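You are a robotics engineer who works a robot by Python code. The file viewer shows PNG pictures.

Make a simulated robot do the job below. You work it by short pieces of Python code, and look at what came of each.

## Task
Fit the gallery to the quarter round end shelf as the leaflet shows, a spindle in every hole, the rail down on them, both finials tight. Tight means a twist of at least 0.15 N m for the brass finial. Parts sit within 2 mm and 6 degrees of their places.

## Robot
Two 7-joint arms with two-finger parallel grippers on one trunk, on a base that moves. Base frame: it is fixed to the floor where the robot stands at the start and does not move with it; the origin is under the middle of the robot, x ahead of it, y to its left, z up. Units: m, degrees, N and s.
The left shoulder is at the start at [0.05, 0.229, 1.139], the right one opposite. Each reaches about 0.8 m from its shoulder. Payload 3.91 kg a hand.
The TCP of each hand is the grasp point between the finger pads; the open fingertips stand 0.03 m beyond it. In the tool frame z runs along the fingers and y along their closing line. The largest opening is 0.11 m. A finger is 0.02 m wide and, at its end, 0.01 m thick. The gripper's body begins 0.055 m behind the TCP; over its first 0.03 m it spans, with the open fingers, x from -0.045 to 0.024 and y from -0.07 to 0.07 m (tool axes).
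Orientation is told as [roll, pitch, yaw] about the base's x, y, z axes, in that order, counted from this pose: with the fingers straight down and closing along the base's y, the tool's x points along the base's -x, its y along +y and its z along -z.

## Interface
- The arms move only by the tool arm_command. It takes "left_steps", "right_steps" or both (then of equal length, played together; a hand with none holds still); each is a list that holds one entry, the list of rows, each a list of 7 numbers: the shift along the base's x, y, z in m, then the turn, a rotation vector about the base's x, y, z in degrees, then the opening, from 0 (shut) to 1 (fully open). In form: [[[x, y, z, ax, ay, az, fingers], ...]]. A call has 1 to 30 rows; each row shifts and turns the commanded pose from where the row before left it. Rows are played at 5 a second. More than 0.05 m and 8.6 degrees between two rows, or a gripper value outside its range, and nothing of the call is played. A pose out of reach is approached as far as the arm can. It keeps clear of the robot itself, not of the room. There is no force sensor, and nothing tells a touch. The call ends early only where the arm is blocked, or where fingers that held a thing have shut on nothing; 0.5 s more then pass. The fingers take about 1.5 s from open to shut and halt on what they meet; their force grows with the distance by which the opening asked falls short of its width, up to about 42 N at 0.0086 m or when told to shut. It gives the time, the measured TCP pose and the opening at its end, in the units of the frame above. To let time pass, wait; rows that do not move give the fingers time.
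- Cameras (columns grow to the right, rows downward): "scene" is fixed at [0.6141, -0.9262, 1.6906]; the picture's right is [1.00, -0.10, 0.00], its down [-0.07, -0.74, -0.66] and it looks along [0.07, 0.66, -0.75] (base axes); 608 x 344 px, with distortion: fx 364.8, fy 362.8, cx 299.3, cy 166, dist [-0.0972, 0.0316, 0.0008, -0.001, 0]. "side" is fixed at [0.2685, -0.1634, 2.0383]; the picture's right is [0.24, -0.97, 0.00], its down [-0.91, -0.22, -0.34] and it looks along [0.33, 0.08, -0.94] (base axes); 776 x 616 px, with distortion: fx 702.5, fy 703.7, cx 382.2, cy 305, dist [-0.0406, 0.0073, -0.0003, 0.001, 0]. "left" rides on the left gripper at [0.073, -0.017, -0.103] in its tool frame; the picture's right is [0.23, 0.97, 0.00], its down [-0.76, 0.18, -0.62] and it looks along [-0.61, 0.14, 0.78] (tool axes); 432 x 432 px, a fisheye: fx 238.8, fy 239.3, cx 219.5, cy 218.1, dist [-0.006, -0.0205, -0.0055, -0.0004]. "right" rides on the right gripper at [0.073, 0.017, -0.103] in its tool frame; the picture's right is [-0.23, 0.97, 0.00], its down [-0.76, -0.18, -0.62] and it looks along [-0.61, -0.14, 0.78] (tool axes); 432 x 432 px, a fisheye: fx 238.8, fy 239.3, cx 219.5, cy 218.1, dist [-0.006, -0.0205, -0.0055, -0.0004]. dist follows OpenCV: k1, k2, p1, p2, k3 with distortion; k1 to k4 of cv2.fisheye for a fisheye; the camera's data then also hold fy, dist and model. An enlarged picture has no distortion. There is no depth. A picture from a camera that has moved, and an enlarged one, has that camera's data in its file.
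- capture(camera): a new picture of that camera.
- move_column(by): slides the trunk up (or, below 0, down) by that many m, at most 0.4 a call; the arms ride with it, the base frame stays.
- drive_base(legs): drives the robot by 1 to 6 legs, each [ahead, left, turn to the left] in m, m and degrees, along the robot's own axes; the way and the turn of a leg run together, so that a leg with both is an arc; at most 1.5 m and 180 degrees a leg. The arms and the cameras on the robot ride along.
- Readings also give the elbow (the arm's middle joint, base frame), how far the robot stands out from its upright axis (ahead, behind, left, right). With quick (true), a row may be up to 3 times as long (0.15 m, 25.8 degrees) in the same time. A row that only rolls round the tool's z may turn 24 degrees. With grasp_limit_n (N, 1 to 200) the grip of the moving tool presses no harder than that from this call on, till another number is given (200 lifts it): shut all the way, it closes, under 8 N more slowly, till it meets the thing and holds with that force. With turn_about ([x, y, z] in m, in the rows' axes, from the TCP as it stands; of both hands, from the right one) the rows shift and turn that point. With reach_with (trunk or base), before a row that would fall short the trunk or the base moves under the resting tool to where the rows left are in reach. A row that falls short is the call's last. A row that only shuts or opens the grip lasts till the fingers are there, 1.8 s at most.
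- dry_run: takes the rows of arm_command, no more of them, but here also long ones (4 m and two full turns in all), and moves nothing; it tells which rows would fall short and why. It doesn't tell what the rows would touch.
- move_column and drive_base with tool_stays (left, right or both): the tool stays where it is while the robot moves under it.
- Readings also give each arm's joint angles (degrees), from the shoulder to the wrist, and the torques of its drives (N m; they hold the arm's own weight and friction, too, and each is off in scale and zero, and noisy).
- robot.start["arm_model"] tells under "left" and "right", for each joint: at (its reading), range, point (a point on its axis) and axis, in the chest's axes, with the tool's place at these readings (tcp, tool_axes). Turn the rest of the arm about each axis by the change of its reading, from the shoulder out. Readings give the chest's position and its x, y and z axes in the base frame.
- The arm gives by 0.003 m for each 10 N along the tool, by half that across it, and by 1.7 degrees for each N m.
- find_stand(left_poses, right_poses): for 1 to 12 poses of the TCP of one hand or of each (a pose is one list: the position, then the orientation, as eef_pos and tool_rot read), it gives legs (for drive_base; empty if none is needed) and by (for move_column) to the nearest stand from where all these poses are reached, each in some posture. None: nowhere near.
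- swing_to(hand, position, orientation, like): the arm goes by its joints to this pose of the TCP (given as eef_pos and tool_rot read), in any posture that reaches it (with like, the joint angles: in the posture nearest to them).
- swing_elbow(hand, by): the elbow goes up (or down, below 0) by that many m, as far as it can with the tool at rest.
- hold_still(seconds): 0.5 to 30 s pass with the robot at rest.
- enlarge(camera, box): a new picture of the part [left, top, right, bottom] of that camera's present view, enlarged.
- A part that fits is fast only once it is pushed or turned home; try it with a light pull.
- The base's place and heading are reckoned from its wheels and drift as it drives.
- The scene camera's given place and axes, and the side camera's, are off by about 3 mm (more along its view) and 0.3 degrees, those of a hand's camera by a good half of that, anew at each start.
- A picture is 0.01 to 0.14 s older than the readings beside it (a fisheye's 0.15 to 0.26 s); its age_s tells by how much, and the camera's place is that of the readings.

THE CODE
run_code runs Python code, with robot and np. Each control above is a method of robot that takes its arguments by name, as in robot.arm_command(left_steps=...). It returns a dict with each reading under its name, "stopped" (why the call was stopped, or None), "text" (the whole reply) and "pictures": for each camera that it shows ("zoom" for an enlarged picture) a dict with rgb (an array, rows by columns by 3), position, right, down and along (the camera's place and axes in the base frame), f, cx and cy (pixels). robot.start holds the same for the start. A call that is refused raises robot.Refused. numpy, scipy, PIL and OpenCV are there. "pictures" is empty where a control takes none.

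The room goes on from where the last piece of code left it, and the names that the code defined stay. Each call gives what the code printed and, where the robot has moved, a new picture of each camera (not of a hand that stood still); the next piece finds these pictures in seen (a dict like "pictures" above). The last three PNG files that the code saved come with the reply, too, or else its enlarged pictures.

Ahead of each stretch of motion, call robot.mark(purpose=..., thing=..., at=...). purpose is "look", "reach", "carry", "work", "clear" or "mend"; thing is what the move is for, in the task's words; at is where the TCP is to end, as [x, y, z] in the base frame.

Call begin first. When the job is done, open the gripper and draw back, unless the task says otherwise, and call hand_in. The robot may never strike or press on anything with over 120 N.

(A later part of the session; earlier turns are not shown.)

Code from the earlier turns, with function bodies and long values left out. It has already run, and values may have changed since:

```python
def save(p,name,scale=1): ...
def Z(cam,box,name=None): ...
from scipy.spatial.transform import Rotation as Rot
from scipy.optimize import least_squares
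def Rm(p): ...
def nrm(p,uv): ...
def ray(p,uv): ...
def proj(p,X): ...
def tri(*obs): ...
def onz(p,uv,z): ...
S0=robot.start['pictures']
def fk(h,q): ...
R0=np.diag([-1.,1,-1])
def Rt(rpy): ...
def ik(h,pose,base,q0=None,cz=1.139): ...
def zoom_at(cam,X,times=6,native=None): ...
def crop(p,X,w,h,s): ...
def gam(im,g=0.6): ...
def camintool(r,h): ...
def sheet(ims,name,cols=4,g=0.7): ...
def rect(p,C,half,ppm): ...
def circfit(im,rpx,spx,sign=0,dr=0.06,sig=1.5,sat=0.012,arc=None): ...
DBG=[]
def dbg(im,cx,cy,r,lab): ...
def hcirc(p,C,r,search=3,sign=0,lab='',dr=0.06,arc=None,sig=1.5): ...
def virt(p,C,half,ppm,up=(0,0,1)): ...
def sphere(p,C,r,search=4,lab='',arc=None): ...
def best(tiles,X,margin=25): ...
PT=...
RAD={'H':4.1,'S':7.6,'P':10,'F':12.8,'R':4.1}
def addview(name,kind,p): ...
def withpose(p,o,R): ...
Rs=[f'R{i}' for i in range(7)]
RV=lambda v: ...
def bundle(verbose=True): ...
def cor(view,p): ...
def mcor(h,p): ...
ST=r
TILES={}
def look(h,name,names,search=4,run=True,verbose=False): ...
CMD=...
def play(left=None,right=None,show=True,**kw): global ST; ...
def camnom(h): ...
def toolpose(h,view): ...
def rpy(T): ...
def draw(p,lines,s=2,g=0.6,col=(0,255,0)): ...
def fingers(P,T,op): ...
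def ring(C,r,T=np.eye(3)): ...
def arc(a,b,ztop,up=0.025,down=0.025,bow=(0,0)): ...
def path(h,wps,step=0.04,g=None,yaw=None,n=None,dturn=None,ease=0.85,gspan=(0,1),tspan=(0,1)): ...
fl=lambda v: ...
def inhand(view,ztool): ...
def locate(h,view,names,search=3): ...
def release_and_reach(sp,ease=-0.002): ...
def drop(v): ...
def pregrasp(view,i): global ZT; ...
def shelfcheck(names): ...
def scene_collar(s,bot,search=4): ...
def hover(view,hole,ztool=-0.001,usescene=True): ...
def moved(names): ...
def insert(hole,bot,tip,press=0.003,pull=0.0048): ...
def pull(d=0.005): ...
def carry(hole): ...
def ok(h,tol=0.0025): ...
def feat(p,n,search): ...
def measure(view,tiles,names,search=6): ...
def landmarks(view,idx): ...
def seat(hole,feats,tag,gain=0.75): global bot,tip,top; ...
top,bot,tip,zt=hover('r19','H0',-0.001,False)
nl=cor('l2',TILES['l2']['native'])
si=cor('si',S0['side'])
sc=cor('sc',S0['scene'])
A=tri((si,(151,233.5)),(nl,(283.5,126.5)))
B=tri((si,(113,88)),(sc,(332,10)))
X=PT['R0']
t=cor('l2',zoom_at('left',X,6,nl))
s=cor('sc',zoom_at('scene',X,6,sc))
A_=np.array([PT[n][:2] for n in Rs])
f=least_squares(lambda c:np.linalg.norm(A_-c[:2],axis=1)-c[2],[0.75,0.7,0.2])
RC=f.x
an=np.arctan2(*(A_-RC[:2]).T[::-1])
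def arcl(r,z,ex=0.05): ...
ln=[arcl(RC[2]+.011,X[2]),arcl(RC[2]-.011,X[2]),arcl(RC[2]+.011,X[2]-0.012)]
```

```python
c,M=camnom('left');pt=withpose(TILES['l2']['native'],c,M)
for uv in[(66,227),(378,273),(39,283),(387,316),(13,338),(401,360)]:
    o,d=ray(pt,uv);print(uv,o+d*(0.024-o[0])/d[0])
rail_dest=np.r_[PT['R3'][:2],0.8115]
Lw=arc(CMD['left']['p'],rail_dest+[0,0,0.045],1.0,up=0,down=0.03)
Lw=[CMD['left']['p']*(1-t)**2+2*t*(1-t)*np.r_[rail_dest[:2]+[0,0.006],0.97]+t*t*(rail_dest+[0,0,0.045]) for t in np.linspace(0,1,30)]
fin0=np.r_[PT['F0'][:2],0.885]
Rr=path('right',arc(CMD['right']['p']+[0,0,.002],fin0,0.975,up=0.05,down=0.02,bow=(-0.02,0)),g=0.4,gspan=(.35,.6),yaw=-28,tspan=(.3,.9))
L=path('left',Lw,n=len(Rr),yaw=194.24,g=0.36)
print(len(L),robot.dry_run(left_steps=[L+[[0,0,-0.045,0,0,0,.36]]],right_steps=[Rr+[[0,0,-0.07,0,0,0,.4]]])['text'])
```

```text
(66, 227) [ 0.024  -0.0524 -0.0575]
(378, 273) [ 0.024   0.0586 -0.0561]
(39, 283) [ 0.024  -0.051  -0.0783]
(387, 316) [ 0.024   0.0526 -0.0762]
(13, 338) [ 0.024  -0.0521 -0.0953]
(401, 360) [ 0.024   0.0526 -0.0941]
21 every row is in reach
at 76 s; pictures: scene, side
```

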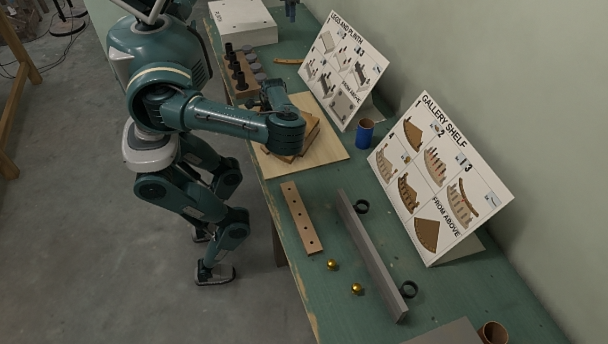

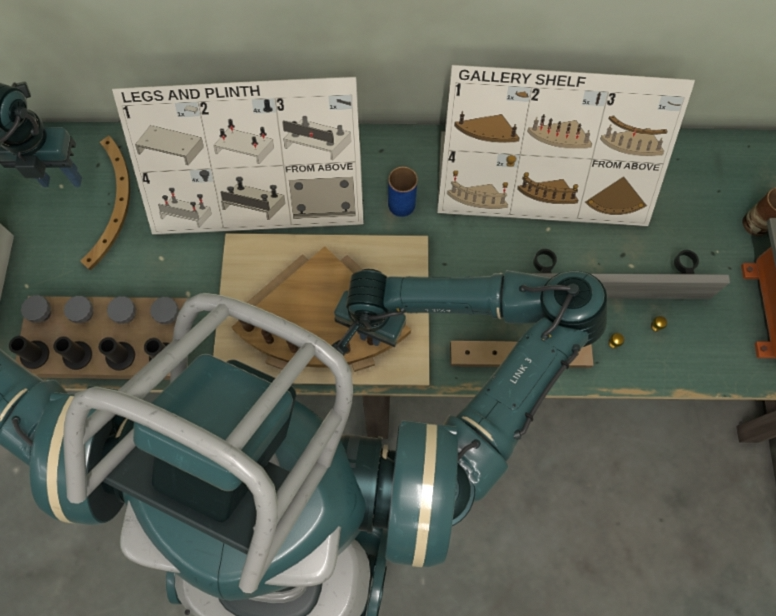

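```python
robot.mark(purpose='clear',thing='spindle',at=fl(CMD['right']['p']+[0,0,0.05]))
play(right=[[0,0,0.002,0,0,0,0],[0,0,0,0,0,0,0.25]],show=False)
Rr=path('right',arc(CMD['right']['p'],fin0,0.975,up=0.06,down=0.02,bow=(-0.02,0)),g=0.4,gspan=(.35,.6),yaw=-28,tspan=(.35,.9))
L=path('left',Lw,n=len(Rr),yaw=194.24,g=0.36)
robot.mark(purpose='reach',thing='rail',at=fl(rail_dest))
play(left=L,right=Rr)
DBG.clear();look('left','l3',['R3','R4','R2'],run=False);look('right','r21',['F0','K4','K3'],run=False);sheet(DBG,'a.png',8,1)
```

```text
left cmd [0.7956 0.5143 0.8565] [   0.      0.   -165.76] is [0.7963, 0.5149, 0.8551] [0.0, 0.0, -165.7] open 0.039 
   q [85.8, 43.5, -104.2, 48.4, -80.7, 75.2, 10.7] tq [16.05, -0.3, 4.37, -0.26, 0.25, -0.29, -0.08] elb [0.5058, 0.4752, 1.1192] chest [0.2783, 0.0135, 1.1405] t 81.4
right cmd [ 0.7415 -0.4903  0.885 ] [  0.   0. -28.] is [0.7424, -0.49, 0.886] [0.1, 0.0, -28.1] open 0.0453 
   q [93.3, 84.5, -105.6, 83.6, -88.2, 77.6, -145.5] tq [8.1, -0.37, 5.23, -0.26, 0.02, -0.03, -0.01] elb [0.4472, -0.5012, 1.1392] chest [0.2783, 0.0135, 1.1405] t 81.4
at 81 s; pictures: scene, right, left, side, a.png
```

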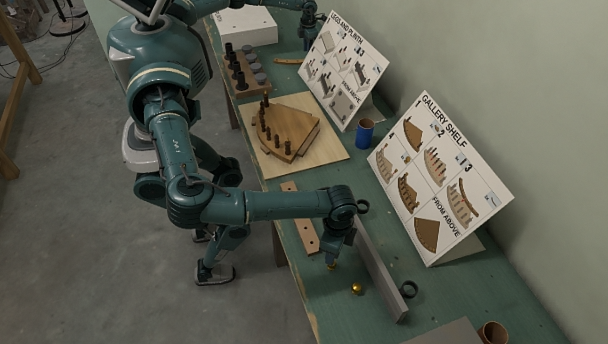

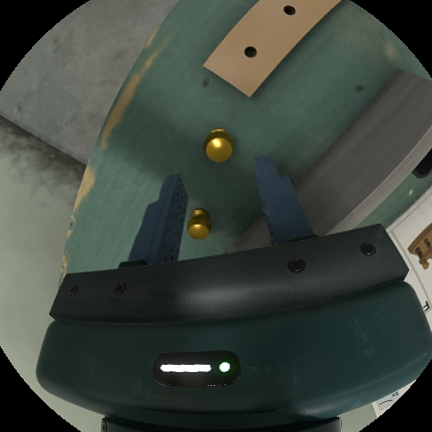

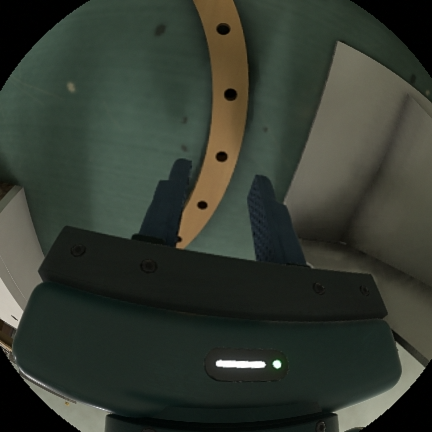

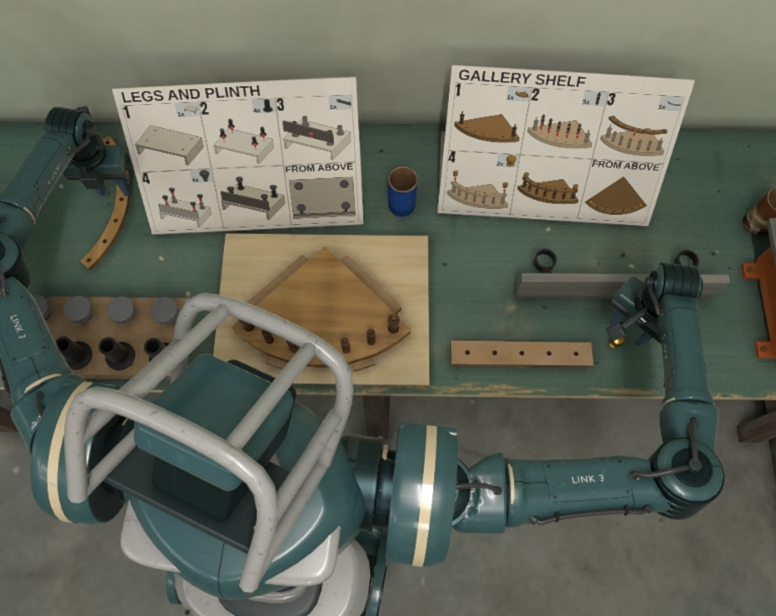

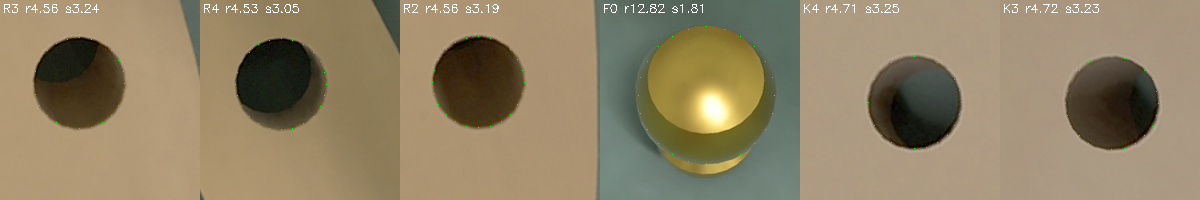

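```python
DBG.clear();drop('l3');locate('left','l3',['R2','R3','R4','R5']);P,T=toolpose('left','l3');print('tool',P,rpy(T),'R3 in tool',T.T@(PT['R3']-P)*1000)
t=cor('l3',zoom_at('left',P+T@[0,0,.015],2.5,cor('l3',TILES['l3']['native'])))
im1=draw(t,fingers(P,T,ST['left_opening']),2)
PT['T0']=PT['H0']+[0.0003,-0.0001,0.0595];PT['B0']=PT['H0']+[0.0003,-0.0001,0]
DBG.clear();SH={}
for cam,v in(('scene','sc'),('side','si')):
    for n in (['P0','T0','T1','T2','T3','T4','P1'] if cam=='scene' else ['P0','T0','T1']):
        s=cor(v,zoom_at(cam,PT[n],6,cor(v,S0[cam])));SH[v,n]=s;X,r,q=hcirc(s,PT[n],RAD[n[0]],1.5,0,v+n);print(cam,n,((X-PT[n])*1000).round(2),round(q,1))
sheet(DBG,'b.png',10,1)
def studl(X,h1=0.008,h2=0.0225): return [ring(X,10.5),ring(X+[0,0,h1],3),ring(X+[0,0,h2],2.2)]
p1=cor('r4',TILES['r4']['P1'])
sheet([im1,draw(p1,studl(PT['P1']),2)],'a.png',2,1)
sheet([draw(crop(SH['sc','P0'],PT['P0']+[0,0,.01],80,80,1),studl(PT['P0']),8),draw(crop(SH['si','P0'],PT['P0']+[0,0,.01],107,107,1),studl(PT['P0']),6)],'c.png',2,1)
```

```text
l3 e [-1.47 -1.78  0.2  -1.08  0.88 -0.68] res [0.048 0.032 0.072 0.048]
tool [0.7935 0.514  0.8555] [  -0.02    0.05 -165.71] R3 in tool [ 2.0612  0.2433 63.2183]
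scene P0 [-0.18  0.14  0.  ] 1.6
scene T0 [-0.25 -0.29  0.  ] 1.4
scene T1 [ 0.16 -0.06  0.  ] 1.2
scene T2 [-0.06  0.04  0.  ] 1.2
scene T3 [ 0.04 -0.42  0.  ] 1.1
scene T4 [ 0.2  -0.34  0.  ] 1.6
scene P1 [0.12 0.08 0.  ] 0.9
side P0 [ 0.   -0.07  0.  ] 1.4
side T0 [-0.09  0.07  0.  ] 1.4
side T1 [-0.09 -0.03  0.  ] 1.3
at 81 s; pictures: b.png, a.png, c.png
```

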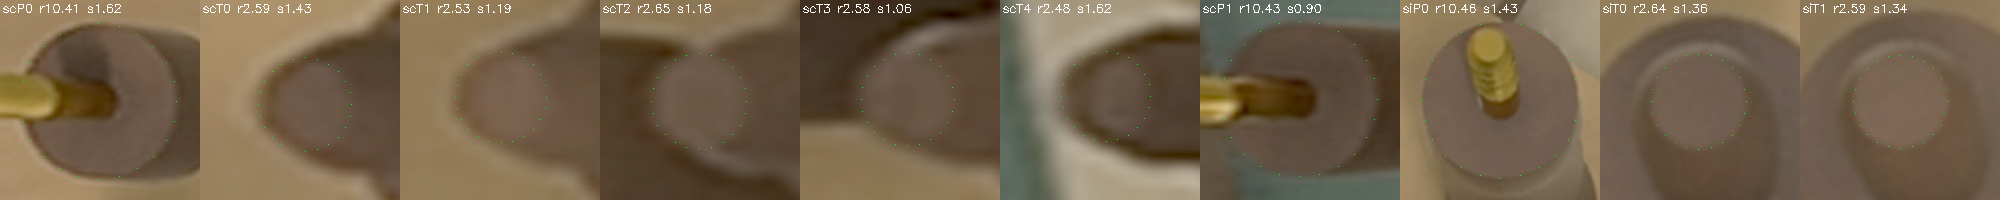

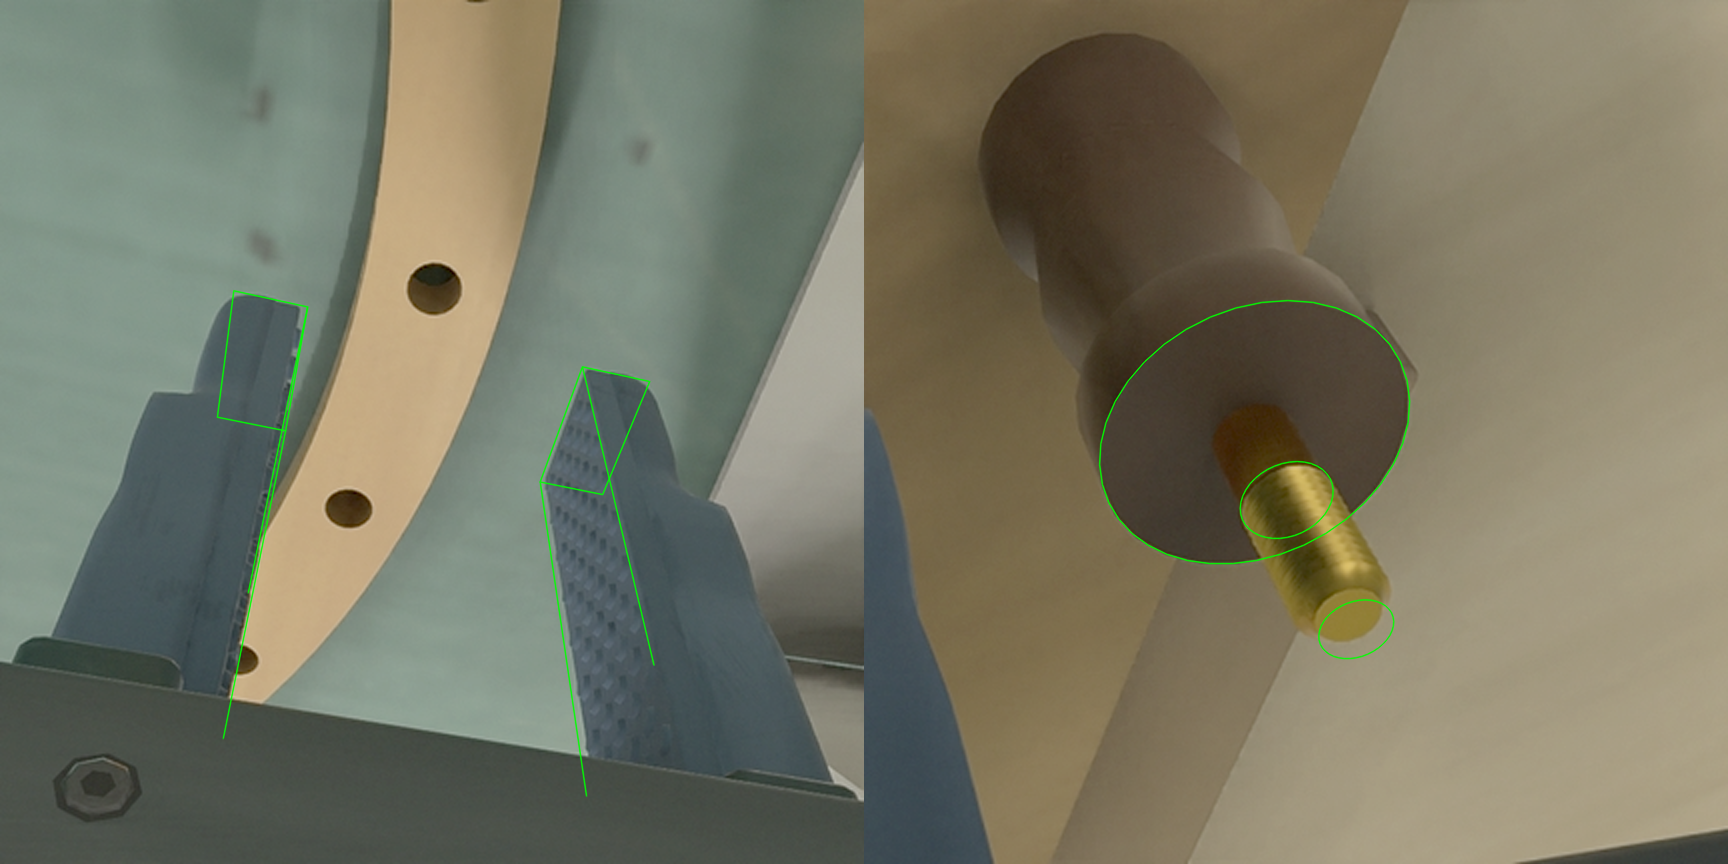

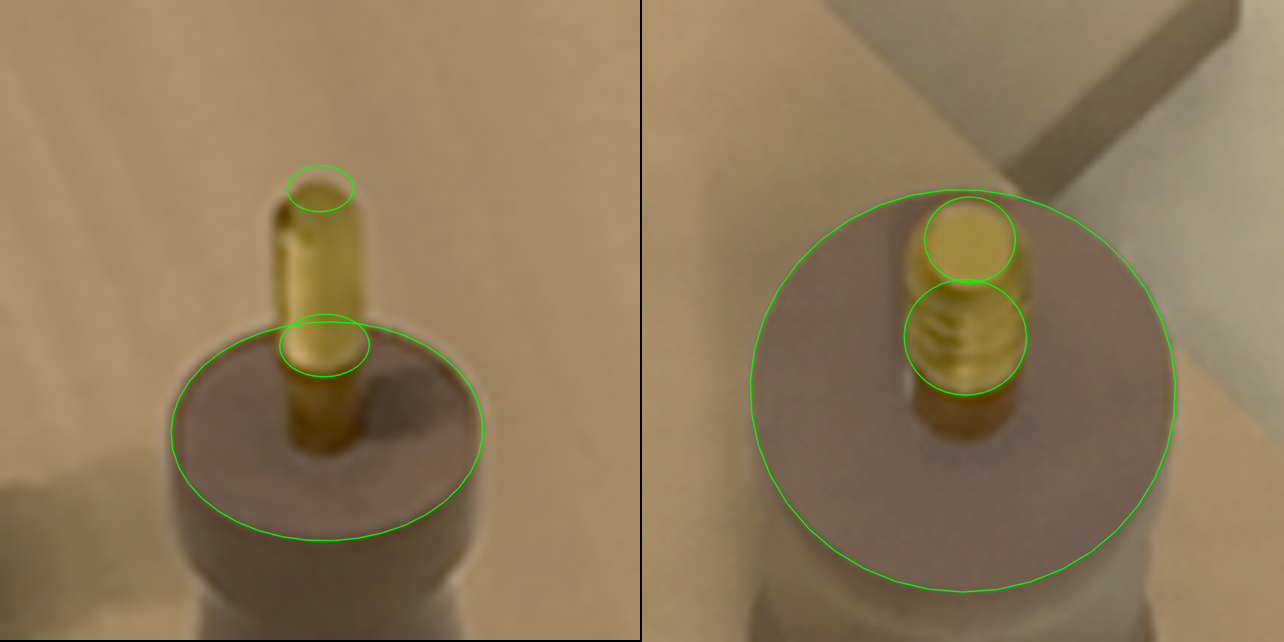

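```python
d=T@np.array([0.0014,0.0002,0.0632-0.0197]);dest=CMD['left']['p']+d
robot.mark(purpose='reach',thing='rail',at=fl(dest))
play(left=path('left',[dest],n=4))
DBG.clear();locate('left','l4',['R2','R3','R4','R5']);P,T=toolpose('left','l4');print('tool',P,rpy(T),'R3 in tool',T.T@(PT['R3']-P)*1000)
if ok('left',0.003):
    play(left=[[0,0,0,0,0,0,0.0]])
    DBG.clear();locate('left','l5',['R3','R4','R5','R2']);P,T=toolpose('left','l5');print('tool',P,rpy(T),'R3 in tool',T.T@(PT['R3']-P)*1000)
    m=moved(['R0','R1']);sheet(DBG,'a.png',8,1)
```

```text
left cmd [0.797  0.5145 0.813 ] [   0.      0.   -165.76] is [0.7965, 0.5147, 0.8118] [0.0, 0.0, -165.7] open 0.039 
   q [80.5, 40.5, -103.7, 42.9, -80.1, 71.2, 8.3] tq [16.1, 0.35, 3.84, -0.17, 0.2, -0.3, -0.04] elb [0.514, 0.4645, 1.0934] chest [0.2784, 0.0135, 1.1405] t 82.7
l4 e [-1.9  -0.59  0.23 -0.81  1.02 -1.52] res [0.072 0.032 0.04  0.072]
tool [0.7942 0.5137 0.8121] [   0.02    0.   -165.7 ] R3 in tool [ 1.4872 -0.2382 19.8125]
left cmd [0.797  0.5145 0.813 ] [   0.      0.   -165.76] is [0.7965, 0.5147, 0.8119] [0.0, 0.0, -165.7] open 0.0241 
   q [80.5, 40.5, -103.7, 42.9, -80.1, 71.2, 8.3] tq [15.8, -0.3, 3.9, -0.33, 0.26, -0.26, -0.1] elb [0.514, 0.4645, 1.0934] chest [0.2784, 0.0135, 1.1405] t 83.7
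l5 e [-1.65 -0.48  0.72 -0.66 -1.72  2.18] res [0.008 0.032 0.088 0.128]
tool [0.7943 0.5142 0.8127] [  -0.01    0.03 -165.98] R3 in tool [ 1.251   0.2009 20.3601]
R0 scene moved [-0.06 -1.58  0.  ] 2.1
R0 side moved [-0.05 -1.08  0.  ] 2.5
R1 scene moved [ 0.25 -0.83  0.  ] 2.1
R1 side moved [ 0.04 -0.79  0.  ] 2.5
at 84 s; pictures: scene, left, side, a.png
```

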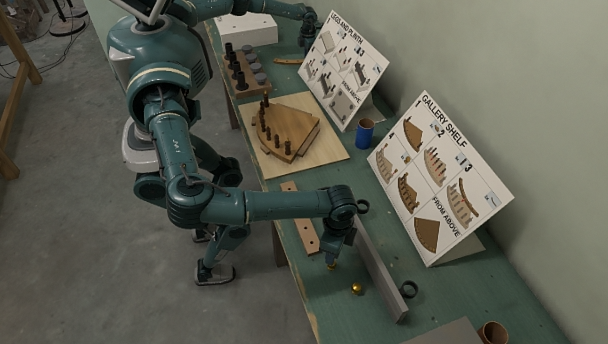

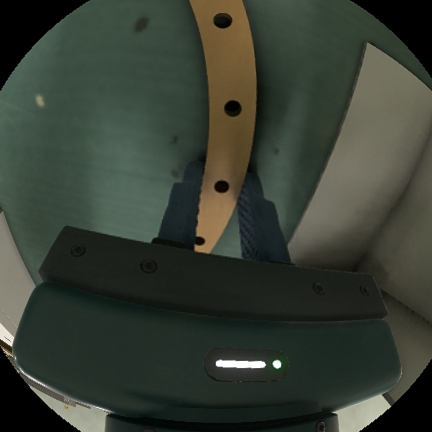

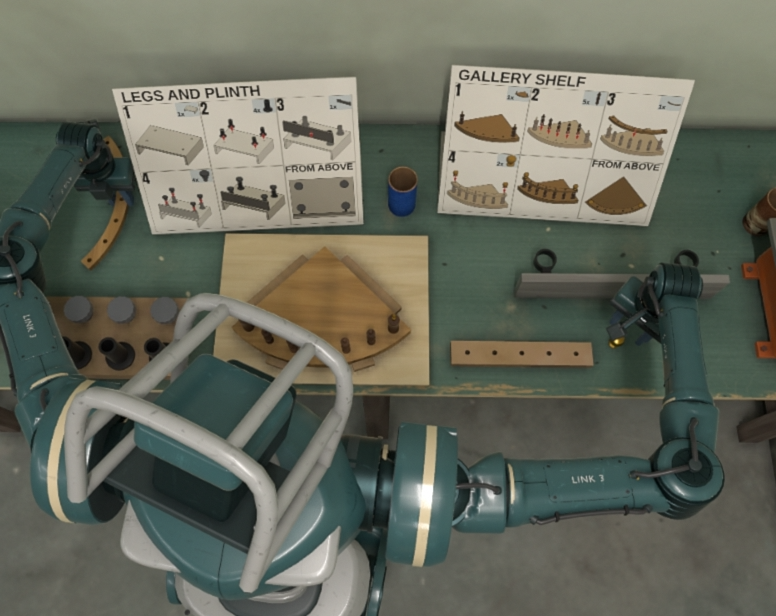

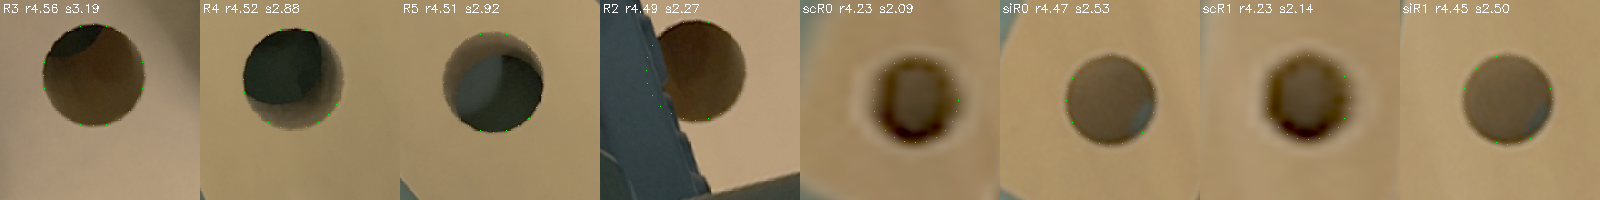

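```python
from math import comb
def bez(c,n=80):
    c=np.array(c,float);t=np.linspace(0,1,n)[:,None];N=len(c)-1;return list(sum(comb(N,k)*t**k*(1-t)**(N-k)*c[k] for k in range(N+1)))
P,T=toolpose('left','l5');RIN=np.array([T.T@(PT[n]-P) for n in Rs]);print(RIN*1000)
ch=PT['P1']-PT['P0'];ya=np.degrees(np.arctan2(ch[1],ch[0]));yawT=ya-0.22;Td=Rt([0,0,yawT])
dest=PT['H2']-Td@RIN[3];dest[2]=0.923;print(dest,yawT,(RIN@Td.T+dest)[[0,6]])
a=CMD['left']['p']
W=bez([a+[0,0,0.03],a+[-.003,.01,0.14],[0.70,0.53,1.0],[0.54,0.47,0.99],[0.60,0.25,0.99],[*dest[:2],0.99],dest+[0,0,.015]])+[dest]
L=path('left',W,yaw=yawT,n=28,tspan=(0.33,0.85))
p=a.copy();R=CMD['left']['R'];LA=np.array([0.7412,0.4301,0.7873]);LB=np.array([0.8834,0.4713,1.045]);LC=np.array([0.864,0.027,0.787])
g=np.linspace(0,1,60);leaf=np.array([LA+(LB-LA)*s+(LC-LA)*t for s in g for t in g])
legs=np.array([[0.447+0.019*k,0.532-0.075*k,z] for k in range(4) for z in(0.86,0.9)]+[[0.53+0.019*k,0.56-0.077*k,0.86] for k in range(4)]+[list(PT['P1']+[0,0,.0215])])
rl=np.vstack([(arcl(RC[2]+r,0.7803,0.058)-P)@T for r in(-.012,.012)]);body=np.array([[x,y,z] for x in(-.045,0,.024) for y in(-.053,.053) for z in(-.055,-.1,-.19)]+[[.09,-.0,-.103]])
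from scipy.spatial.distance import cdist
for w in L:
    p=p+w[:3];R=Rot.from_rotvec(w[3:6],degrees=True)*R;TT=R.as_matrix()@R0;X=rl@TT.T+p;Bd=body@TT.T+p
    print(p.round(3),round(cdist(X,leaf).min(),3),round(cdist(Bd,leaf).min(),3),round(cdist(X,legs).min(),3))
print(robot.dry_run(left_steps=[L])['text'])
```

```text
[[-132.2354  -46.4346   20.2955]
 [ -91.6827  -20.8573   20.314 ]
 [ -46.4343   -5.0323   20.336 ]
 [   1.251     0.2009   20.3601]
 [  48.8665   -5.4148   20.3852]
 [  93.9515  -21.5094   20.41  ]
 [ 134.252   -47.4033   20.4332]]
[0.5815 0.0361 0.923 ] 103.20557131130982 [[ 0.5965  0.1755  0.9027]
 [ 0.6583 -0.0838  0.9026]]
[0.797 0.514 0.819] 0.065 0.013 0.124
[0.797 0.514 0.83 ] 0.063 0.014 0.118
[0.797 0.515 0.844] 0.062 0.014 0.111
[0.795 0.516 0.862] 0.061 0.014 0.103
[0.79  0.518 0.883] 0.061 0.018 0.095
[0.779 0.519 0.905] 0.063 0.025 0.087
[0.763 0.517 0.926] 0.065 0.045 0.078
[0.74  0.511 0.945] 0.069 0.072 0.072
[0.715 0.5   0.959] 0.072 0.096 0.072
[0.689 0.483 0.97 ] 0.067 0.11 0.079
[0.665 0.459 0.978] 0.053 0.13 0.076
[0.644 0.431 0.982] 0.033 0.156 0.065
[0.627 0.399 0.985] 0.049 0.182 0.058
[0.615 0.365 0.987] 0.072 0.206 0.057
[0.605 0.33  0.987] 0.094 0.22 0.059
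[0.598 0.294 0.987] 0.114 0.233 0.055
[0.593 0.259 0.986] 0.132 0.244 0.054
[0.589 0.224 0.984] 0.15 0.253 0.053
[0.587 0.191 0.982] 0.167 0.262 0.052
[0.586 0.16  0.979] 0.184 0.27 0.055
[0.585 0.131 0.976] 0.201 0.277 0.064
[0.584 0.104 0.972] 0.218 0.284 0.06
[0.583 0.08  0.967] 0.235 0.29 0.053
[0.583 0.059 0.961] 0.233 0.291 0.046
[0.582 0.044 0.952] 0.233 0.291 0.038
[0.581 0.036 0.94 ] 0.23 0.287 0.027
[0.581 0.036 0.929] 0.224 0.282 0.019
[0.581 0.036 0.923] 0.221 0.279 0.014
every row is in reach
at 84 s; pictures: scene, side
```

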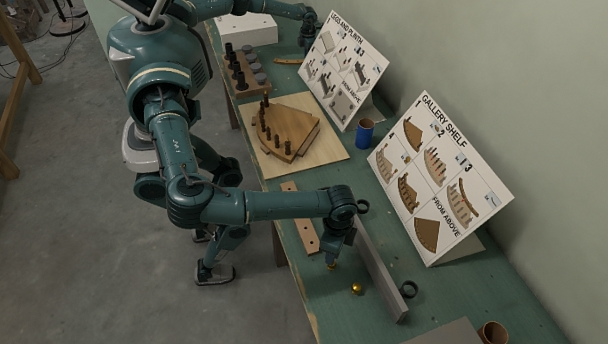

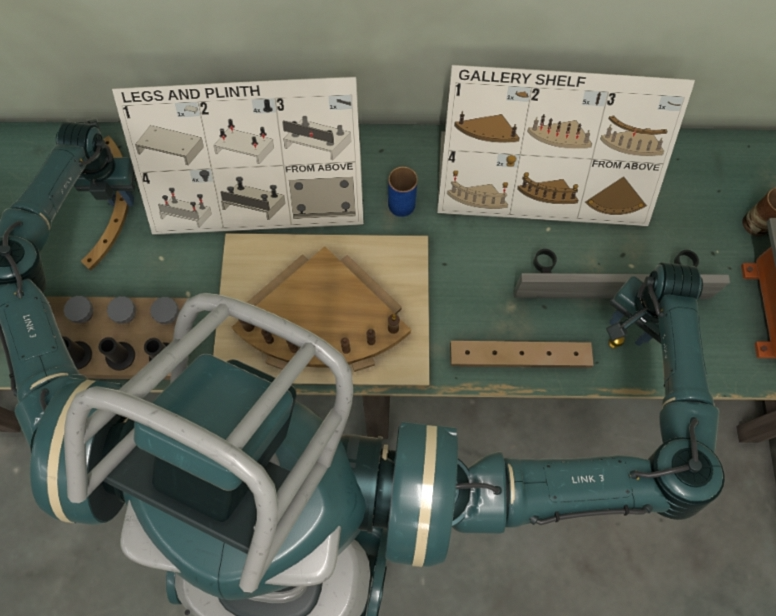

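```python
L=path('left',W,yaw=yawT,n=28,tspan=(0.35,0.86))
robot.mark(purpose='carry',thing='rail',at=fl([*dest[:2],0.894]))
play(left=L)
```

```text
left cmd [0.5815 0.0361 0.923 ] [  0.     0.   103.21] is [0.5815, 0.0378, 0.9224] [-0.1, 0.0, 103.3] open 0.0238 
   q [97.5, 11.4, -101.7, 116.6, -87.9, 77.7, 19.8] tq [12.15, -1.2, 5.97, 0.32, 0.19, -0.35, -0.07] elb [0.5964, 0.3331, 1.1776] chest [0.2782, 0.0139, 1.139] t 89.6
at 90 s; pictures: scene, left, side
```

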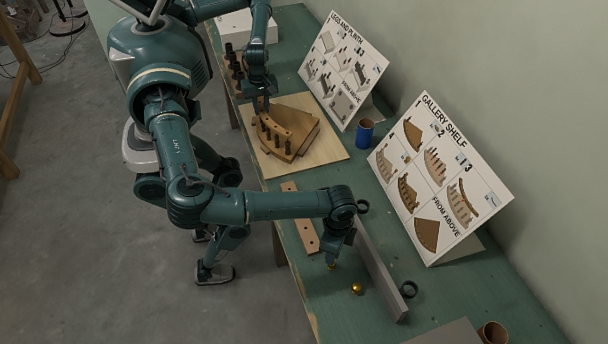

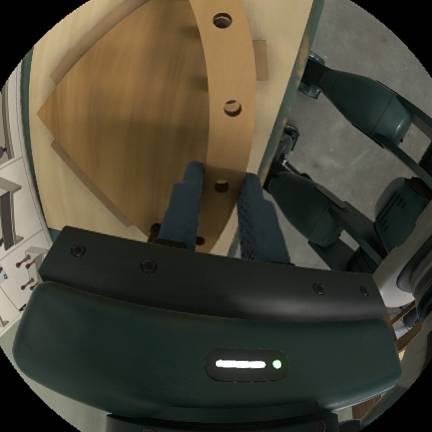

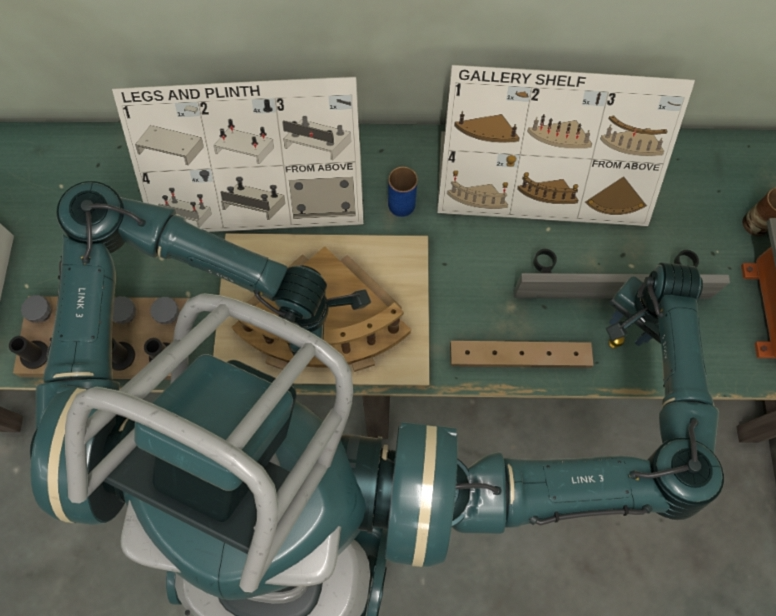

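```python
RM=np.array([[0.212*np.sin(a),-0.212*(1-np.cos(a)),0] for a in np.radians((np.arange(7)-3)*12.987)])
TG=np.array([PT[n] for n in ['P1','T4','T3','T2','T1','T0','P0']])
def railpose(name,search=4):
    T=Rt(ST['left_tool_rot']);P=np.array(ST['left_eef_pos']);T0=T@RV([0,0,np.radians(-0.21)]);C0=P+T@RIN[3];X0=RM@T0.T+C0;ob=[];ims={}
    DBG.clear()
    for cam,v,ids in(('scene','sc',[0,1,4,5,6]),('side','si',[0,1,2,4,5,6])):
        for i in ids:
            s=cor(v,zoom_at(cam,X0[i],6,cor(v,S0[cam])));ims[v,i]=s;X,r,q=hcirc(s,X0[i],4.45,search,1,f'{v}{i}')
            if q>1.6:ob.append((i,v,*ray(s,proj(s,X))))
    def pose(e):return C0+e[:3]/1000,RV(e[3:]/1000)@T0
    def f(e):
        C,R=pose(e);X=RM@R.T+C
        return np.r_[np.concatenate([np.cross(X[i]-o,d)*1000/(0.15 if v=='sc' else 0.07) for i,v,o,d in ob]),e/[3,3,3,5,8,10]]
    s=least_squares(f,np.zeros(6),loss='soft_l1',f_scale=2);C,R=pose(s.x);X=RM@R.T+C
    print('used',[(v,i) for i,v,_,_ in ob],'res',np.linalg.norm(s.fun[:-6].reshape(-1,3),axis=1).round(1),'e',s.x.round(2));print(((X-TG)[:,:2]*1000).round(2).T,'\nunderside above post tops',((X[:,2]-0.012-PT['P0'][2])*1000).round(2))
    a=np.linspace(-0.738,0.738,60);ed=[np.c_[r*np.sin(a),-0.212+r*np.cos(a),0*a]@R.T+C for r in(0.2,0.224)]+[ring(x,4.5) for x in X]
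    sheet(DBG,'a.png',11,1);sheet([draw(ims['si',5],ed,1.2),draw(ims['si',1],ed,1.2)],'b.png',2,1)
    n=robot.capture(camera='left')['pictures']['left'];nc=mcor('left',n)
    sheet([draw(crop(ims['sc',5],X[4],300,300,1),[],2.88)]+[np.vstack([gam(zoom_at('left',X[i],6,nc)['rgb']) for i in(5,4)])],'c.png',2,1)
    return X,C,R
X,C,R=railpose('a')
```

```text
used [('sc', 4), ('sc', 5), ('sc', 6), ('si', 4), ('si', 5), ('si', 6)] res [0.6 0.7 0.7 0.2 0.3 0.4] e [-1.12 -0.82  1.67  0.42  1.63  2.42]
[[-1.69 -1.37 -1.48 -0.66 -0.84 -1.01 -0.66]
 [ 0.93  1.03  0.95  0.95  1.14  1.18  1.08]] 
underside above post tops [30.66 30.62 30.58 30.54 30.51 30.48 30.45]
at 90 s; pictures: b.png, c.png
```

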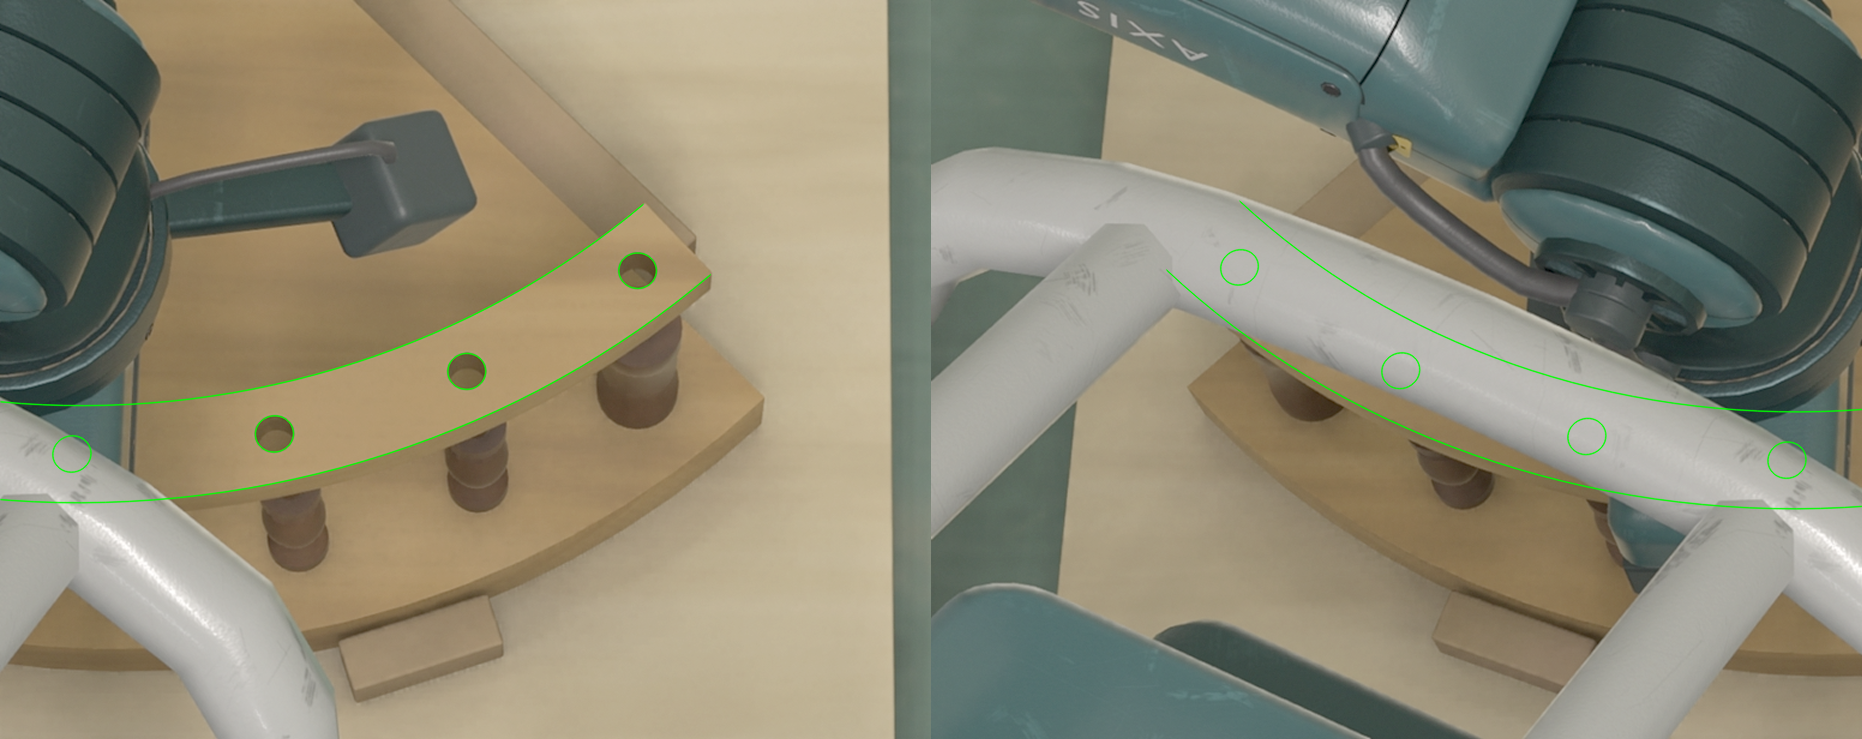

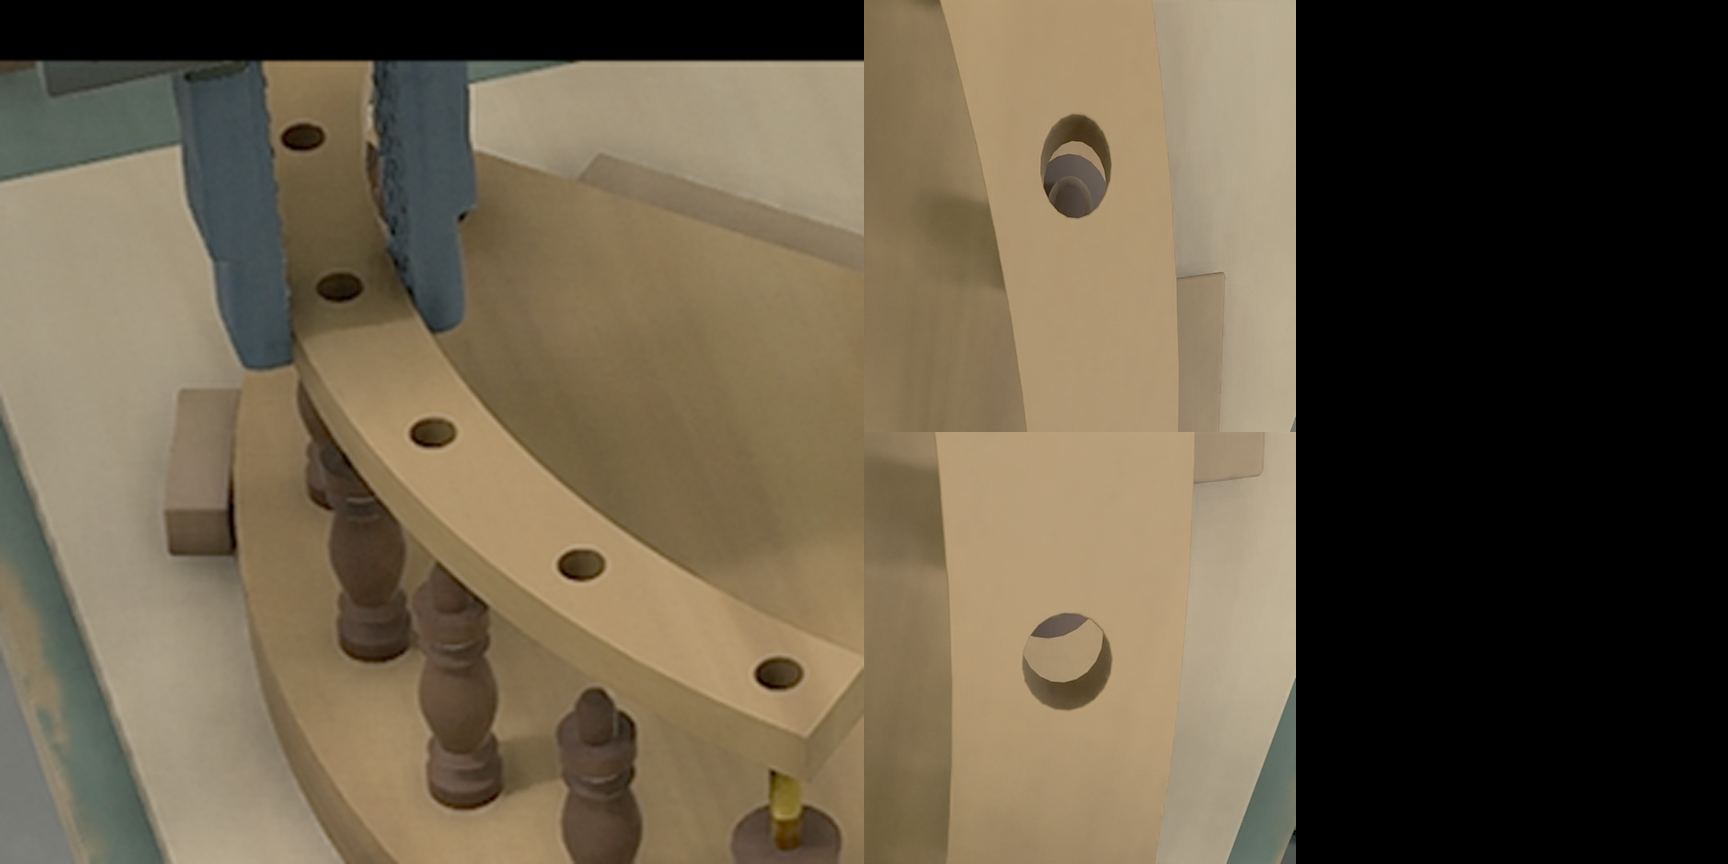

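```python
import inspect
def railpose(search=4):
    T=Rt(ST['left_tool_rot']);P=np.array(ST['left_eef_pos']);T0=T@RV([0,0,np.radians(-0.21)]);C0=P+T@RIN[3];X0=RM@T0.T+C0;ob=[];ims={}
    DBG.clear()
    for cam,v,ids in(('scene','sc',[2,3,4,5,6]),('side','si',[1,2,4,5,6])):
        for i in ids:
            s=cor(v,zoom_at(cam,X0[i],6,cor(v,S0[cam])));ims[v,i]=s;X,r,q=hcirc(s,X0[i],4.45,search,1,f'{v}{i}')
            if q>1.6:ob.append((i,v,*ray(s,proj(s,X))))
    def pose(e):return C0+e[:3]/1000,RV(e[3:]/1000)@T0
    def f(e):
        C,R=pose(e);X=RM@R.T+C
        return np.r_[np.concatenate([np.cross(X[i]-o,d)*1000/(0.15 if v=='sc' else 0.07) for i,v,o,d in ob]),e/[3,3,3,5,8,10]]
    s=least_squares(f,np.zeros(6),loss='soft_l1',f_scale=2);C,R=pose(s.x);X=RM@R.T+C
    print('used',[(v,i) for i,v,_,_ in ob],'res',np.linalg.norm(s.fun[:-6].reshape(-1,3),axis=1).round(1),'e',s.x.round(2));print(((X-TG)[:,:2]*1000).round(2).T,'\nunderside above post tops',((X[:,2]-0.012-PT['P0'][2])*1000).round(2))
    sheet(DBG,'a.png',11,1)
    n=robot.capture(camera='left')['pictures']['left'];nc=mcor('left',n)
    sheet([draw(crop(ims['sc',4],X[4],300,300,1),[],2.88)]+[np.vstack([gam(zoom_at('left',X[i],6,nc)['rgb']) for i in(5,4)])],'c.png',2,1)
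    return X,C,R
def railcorr(X):
    P=CMD['left']['p'][:2];E=(TG-X)[:,:2];r=X[:,:2]-P
    A=np.vstack([np.c_[np.ones(7),np.zeros(7),-r[:,1]],np.c_[np.zeros(7),np.ones(7),r[:,0]]]);s=np.linalg.lstsq(A,np.r_[E[:,0],E[:,1]],rcond=None)[0];print('corr',s[:2]*1000,np.degrees(s[2]));return s[0],s[1],np.degrees(s[2])
X,C,R=railpose();dx,dy,da=railcorr(X);h=X[:,2].mean()-0.012-PT['P0'][2]-0.012
play(left=[fl([dx,dy,-0.003,0,0,da,0])]+[fl([0,0,-(h-0.003)*w,0,0,0,0]) for w in(.25,.3,.3,.15)])
X,C,R=railpose();dx,dy,da=railcorr(X)
```

```text
used [('sc', 2), ('sc', 3), ('sc', 4), ('sc', 5), ('sc', 6), ('si', 4), ('si', 5), ('si', 6)] res [0.1 0.6 0.8 0.7 0.8 0.1 0.3 0.4] e [-1.06 -0.79  1.6   0.14  0.74  1.79]
[[-1.54 -1.25 -1.39 -0.6  -0.81 -1.01 -0.67]
 [ 0.96  1.07  0.99  0.98  1.16  1.18  1.07]] 
underside above post tops [30.56 30.52 30.49 30.47 30.46 30.46 30.48]
corr [ 1.0262 -1.0016] -0.16391371195625215
left cmd [0.5825 0.0351 0.9045] [  0.     0.   103.04] is [0.5822, 0.0368, 0.9046] [-0.1, 0.0, 103.3] open 0.0238 
   q [95.7, 10.7, -103.6, 115.8, -90.4, 76.4, 20.1] tq [11.73, -0.59, 5.8, 0.73, 0.16, -0.37, -0.12] elb [0.5949, 0.3262, 1.1675] chest [0.2781, 0.0139, 1.139] t 91.0
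used [('sc', 2), ('sc', 3), ('sc', 4), ('sc', 5), ('sc', 6), ('si', 4), ('si', 5), ('si', 6)] res [0.8 0.9 0.5 0.7 1.2 0.5 0.2 0.9] e [-0.68 -1.12  0.15  2.75 -1.6   3.07]
[[-0.65 -0.3  -0.37  0.48  0.32  0.18  0.55]
 [-0.36 -0.27 -0.35 -0.35 -0.15 -0.1  -0.17]] 
underside above post tops [11.72 11.52 11.35 11.22 11.14 11.1  11.1 ]
corr [-0.0493  0.3323] -0.23730078972699603
at 91 s; pictures: scene, left, side, a.png, c.png
```

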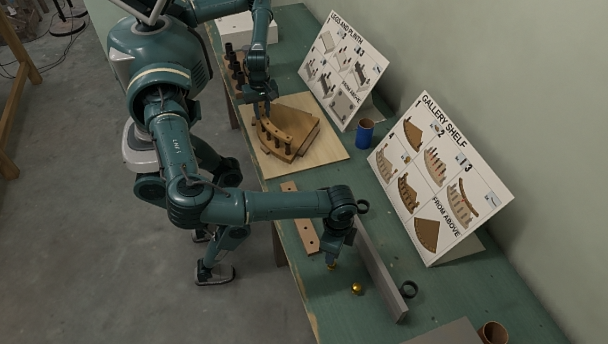

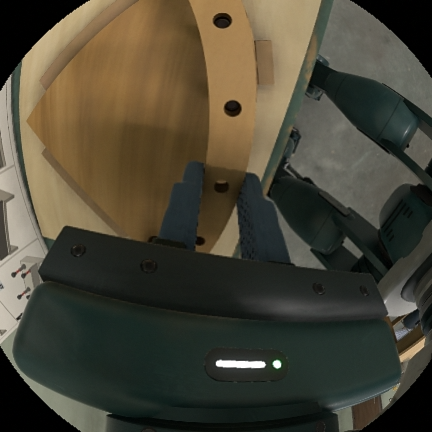

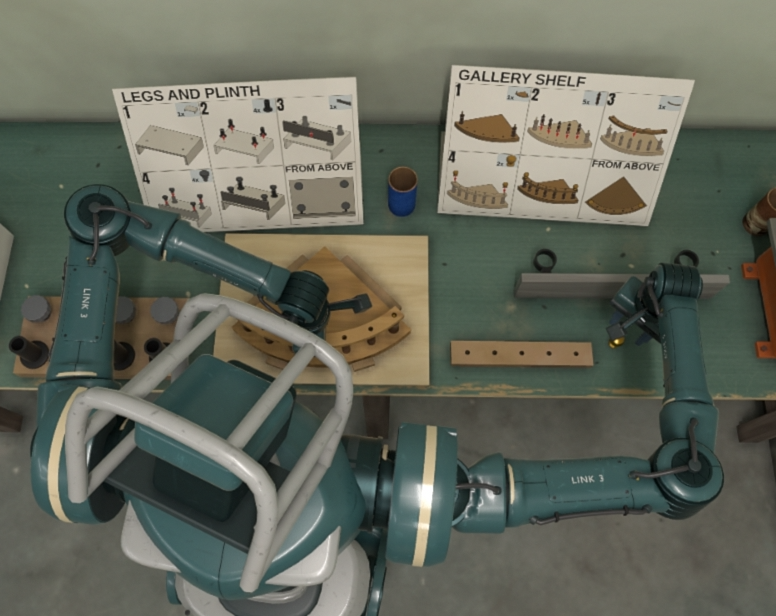

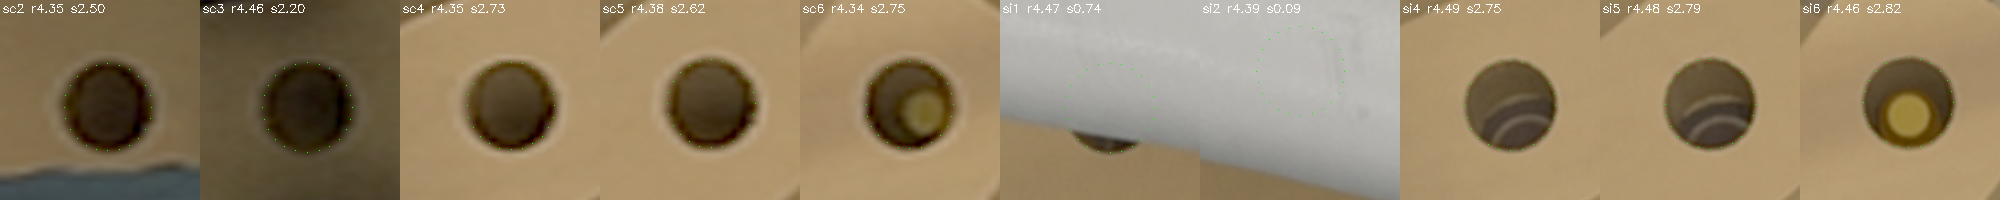

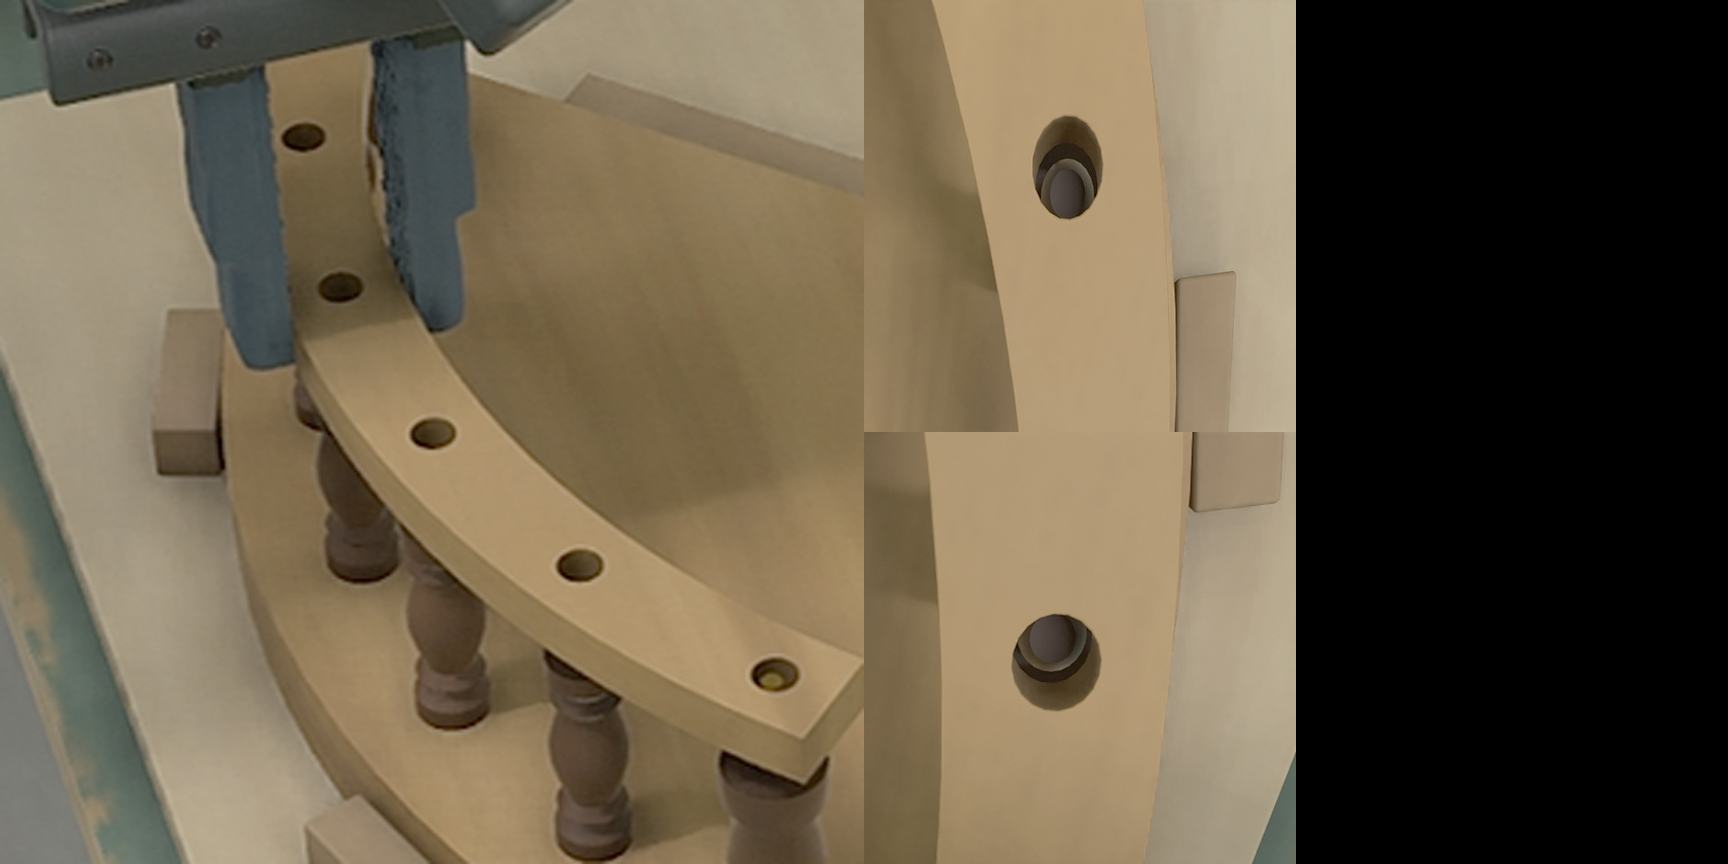

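```python
h=0.0113+0.004
robot.mark(purpose='work',thing='rail',at=fl(CMD['left']['p']-[0,0,0.0113]))
play(left=[fl([0,0.0002,-h*.15,0,0,-0.12,0])]+[fl([0,0,-h*w,0,0,0,0]) for w in(.2,.2,.2,.15,.1)])
X,C,R=railpose()
```

```text
left cmd [0.5825 0.0353 0.8892] [  0.     0.   102.92] is [0.5824, 0.0361, 0.893] [-0.4, 0.0, 103.2] open 0.0238 
   q [94.5, 10.4, -104.8, 115.4, -92.3, 75.6, 20.5] tq [9.18, -2.14, 3.09, 1.11, 0.26, -0.58, -0.02] elb [0.597, 0.325, 1.1578] chest [0.2775, 0.0158, 1.1401] t 92.3
used [('sc', 2), ('sc', 3), ('sc', 4), ('sc', 5), ('sc', 6), ('si', 4), ('si', 5), ('si', 6)] res [0.6 1.3 1.5 0.1 0.3 0.6 0.5 0.1] e [-1.13 -0.81  0.46 -1.84 -0.03  5.09]
[[-0.83 -0.48 -0.53  0.33  0.19  0.05  0.44]
 [-0.72 -0.63 -0.72 -0.72 -0.51 -0.45 -0.51]] 
underside above post tops [-0.   -0.1  -0.12 -0.07  0.05  0.24  0.48]
at 92 s; pictures: scene, left, side, a.png, c.png
```

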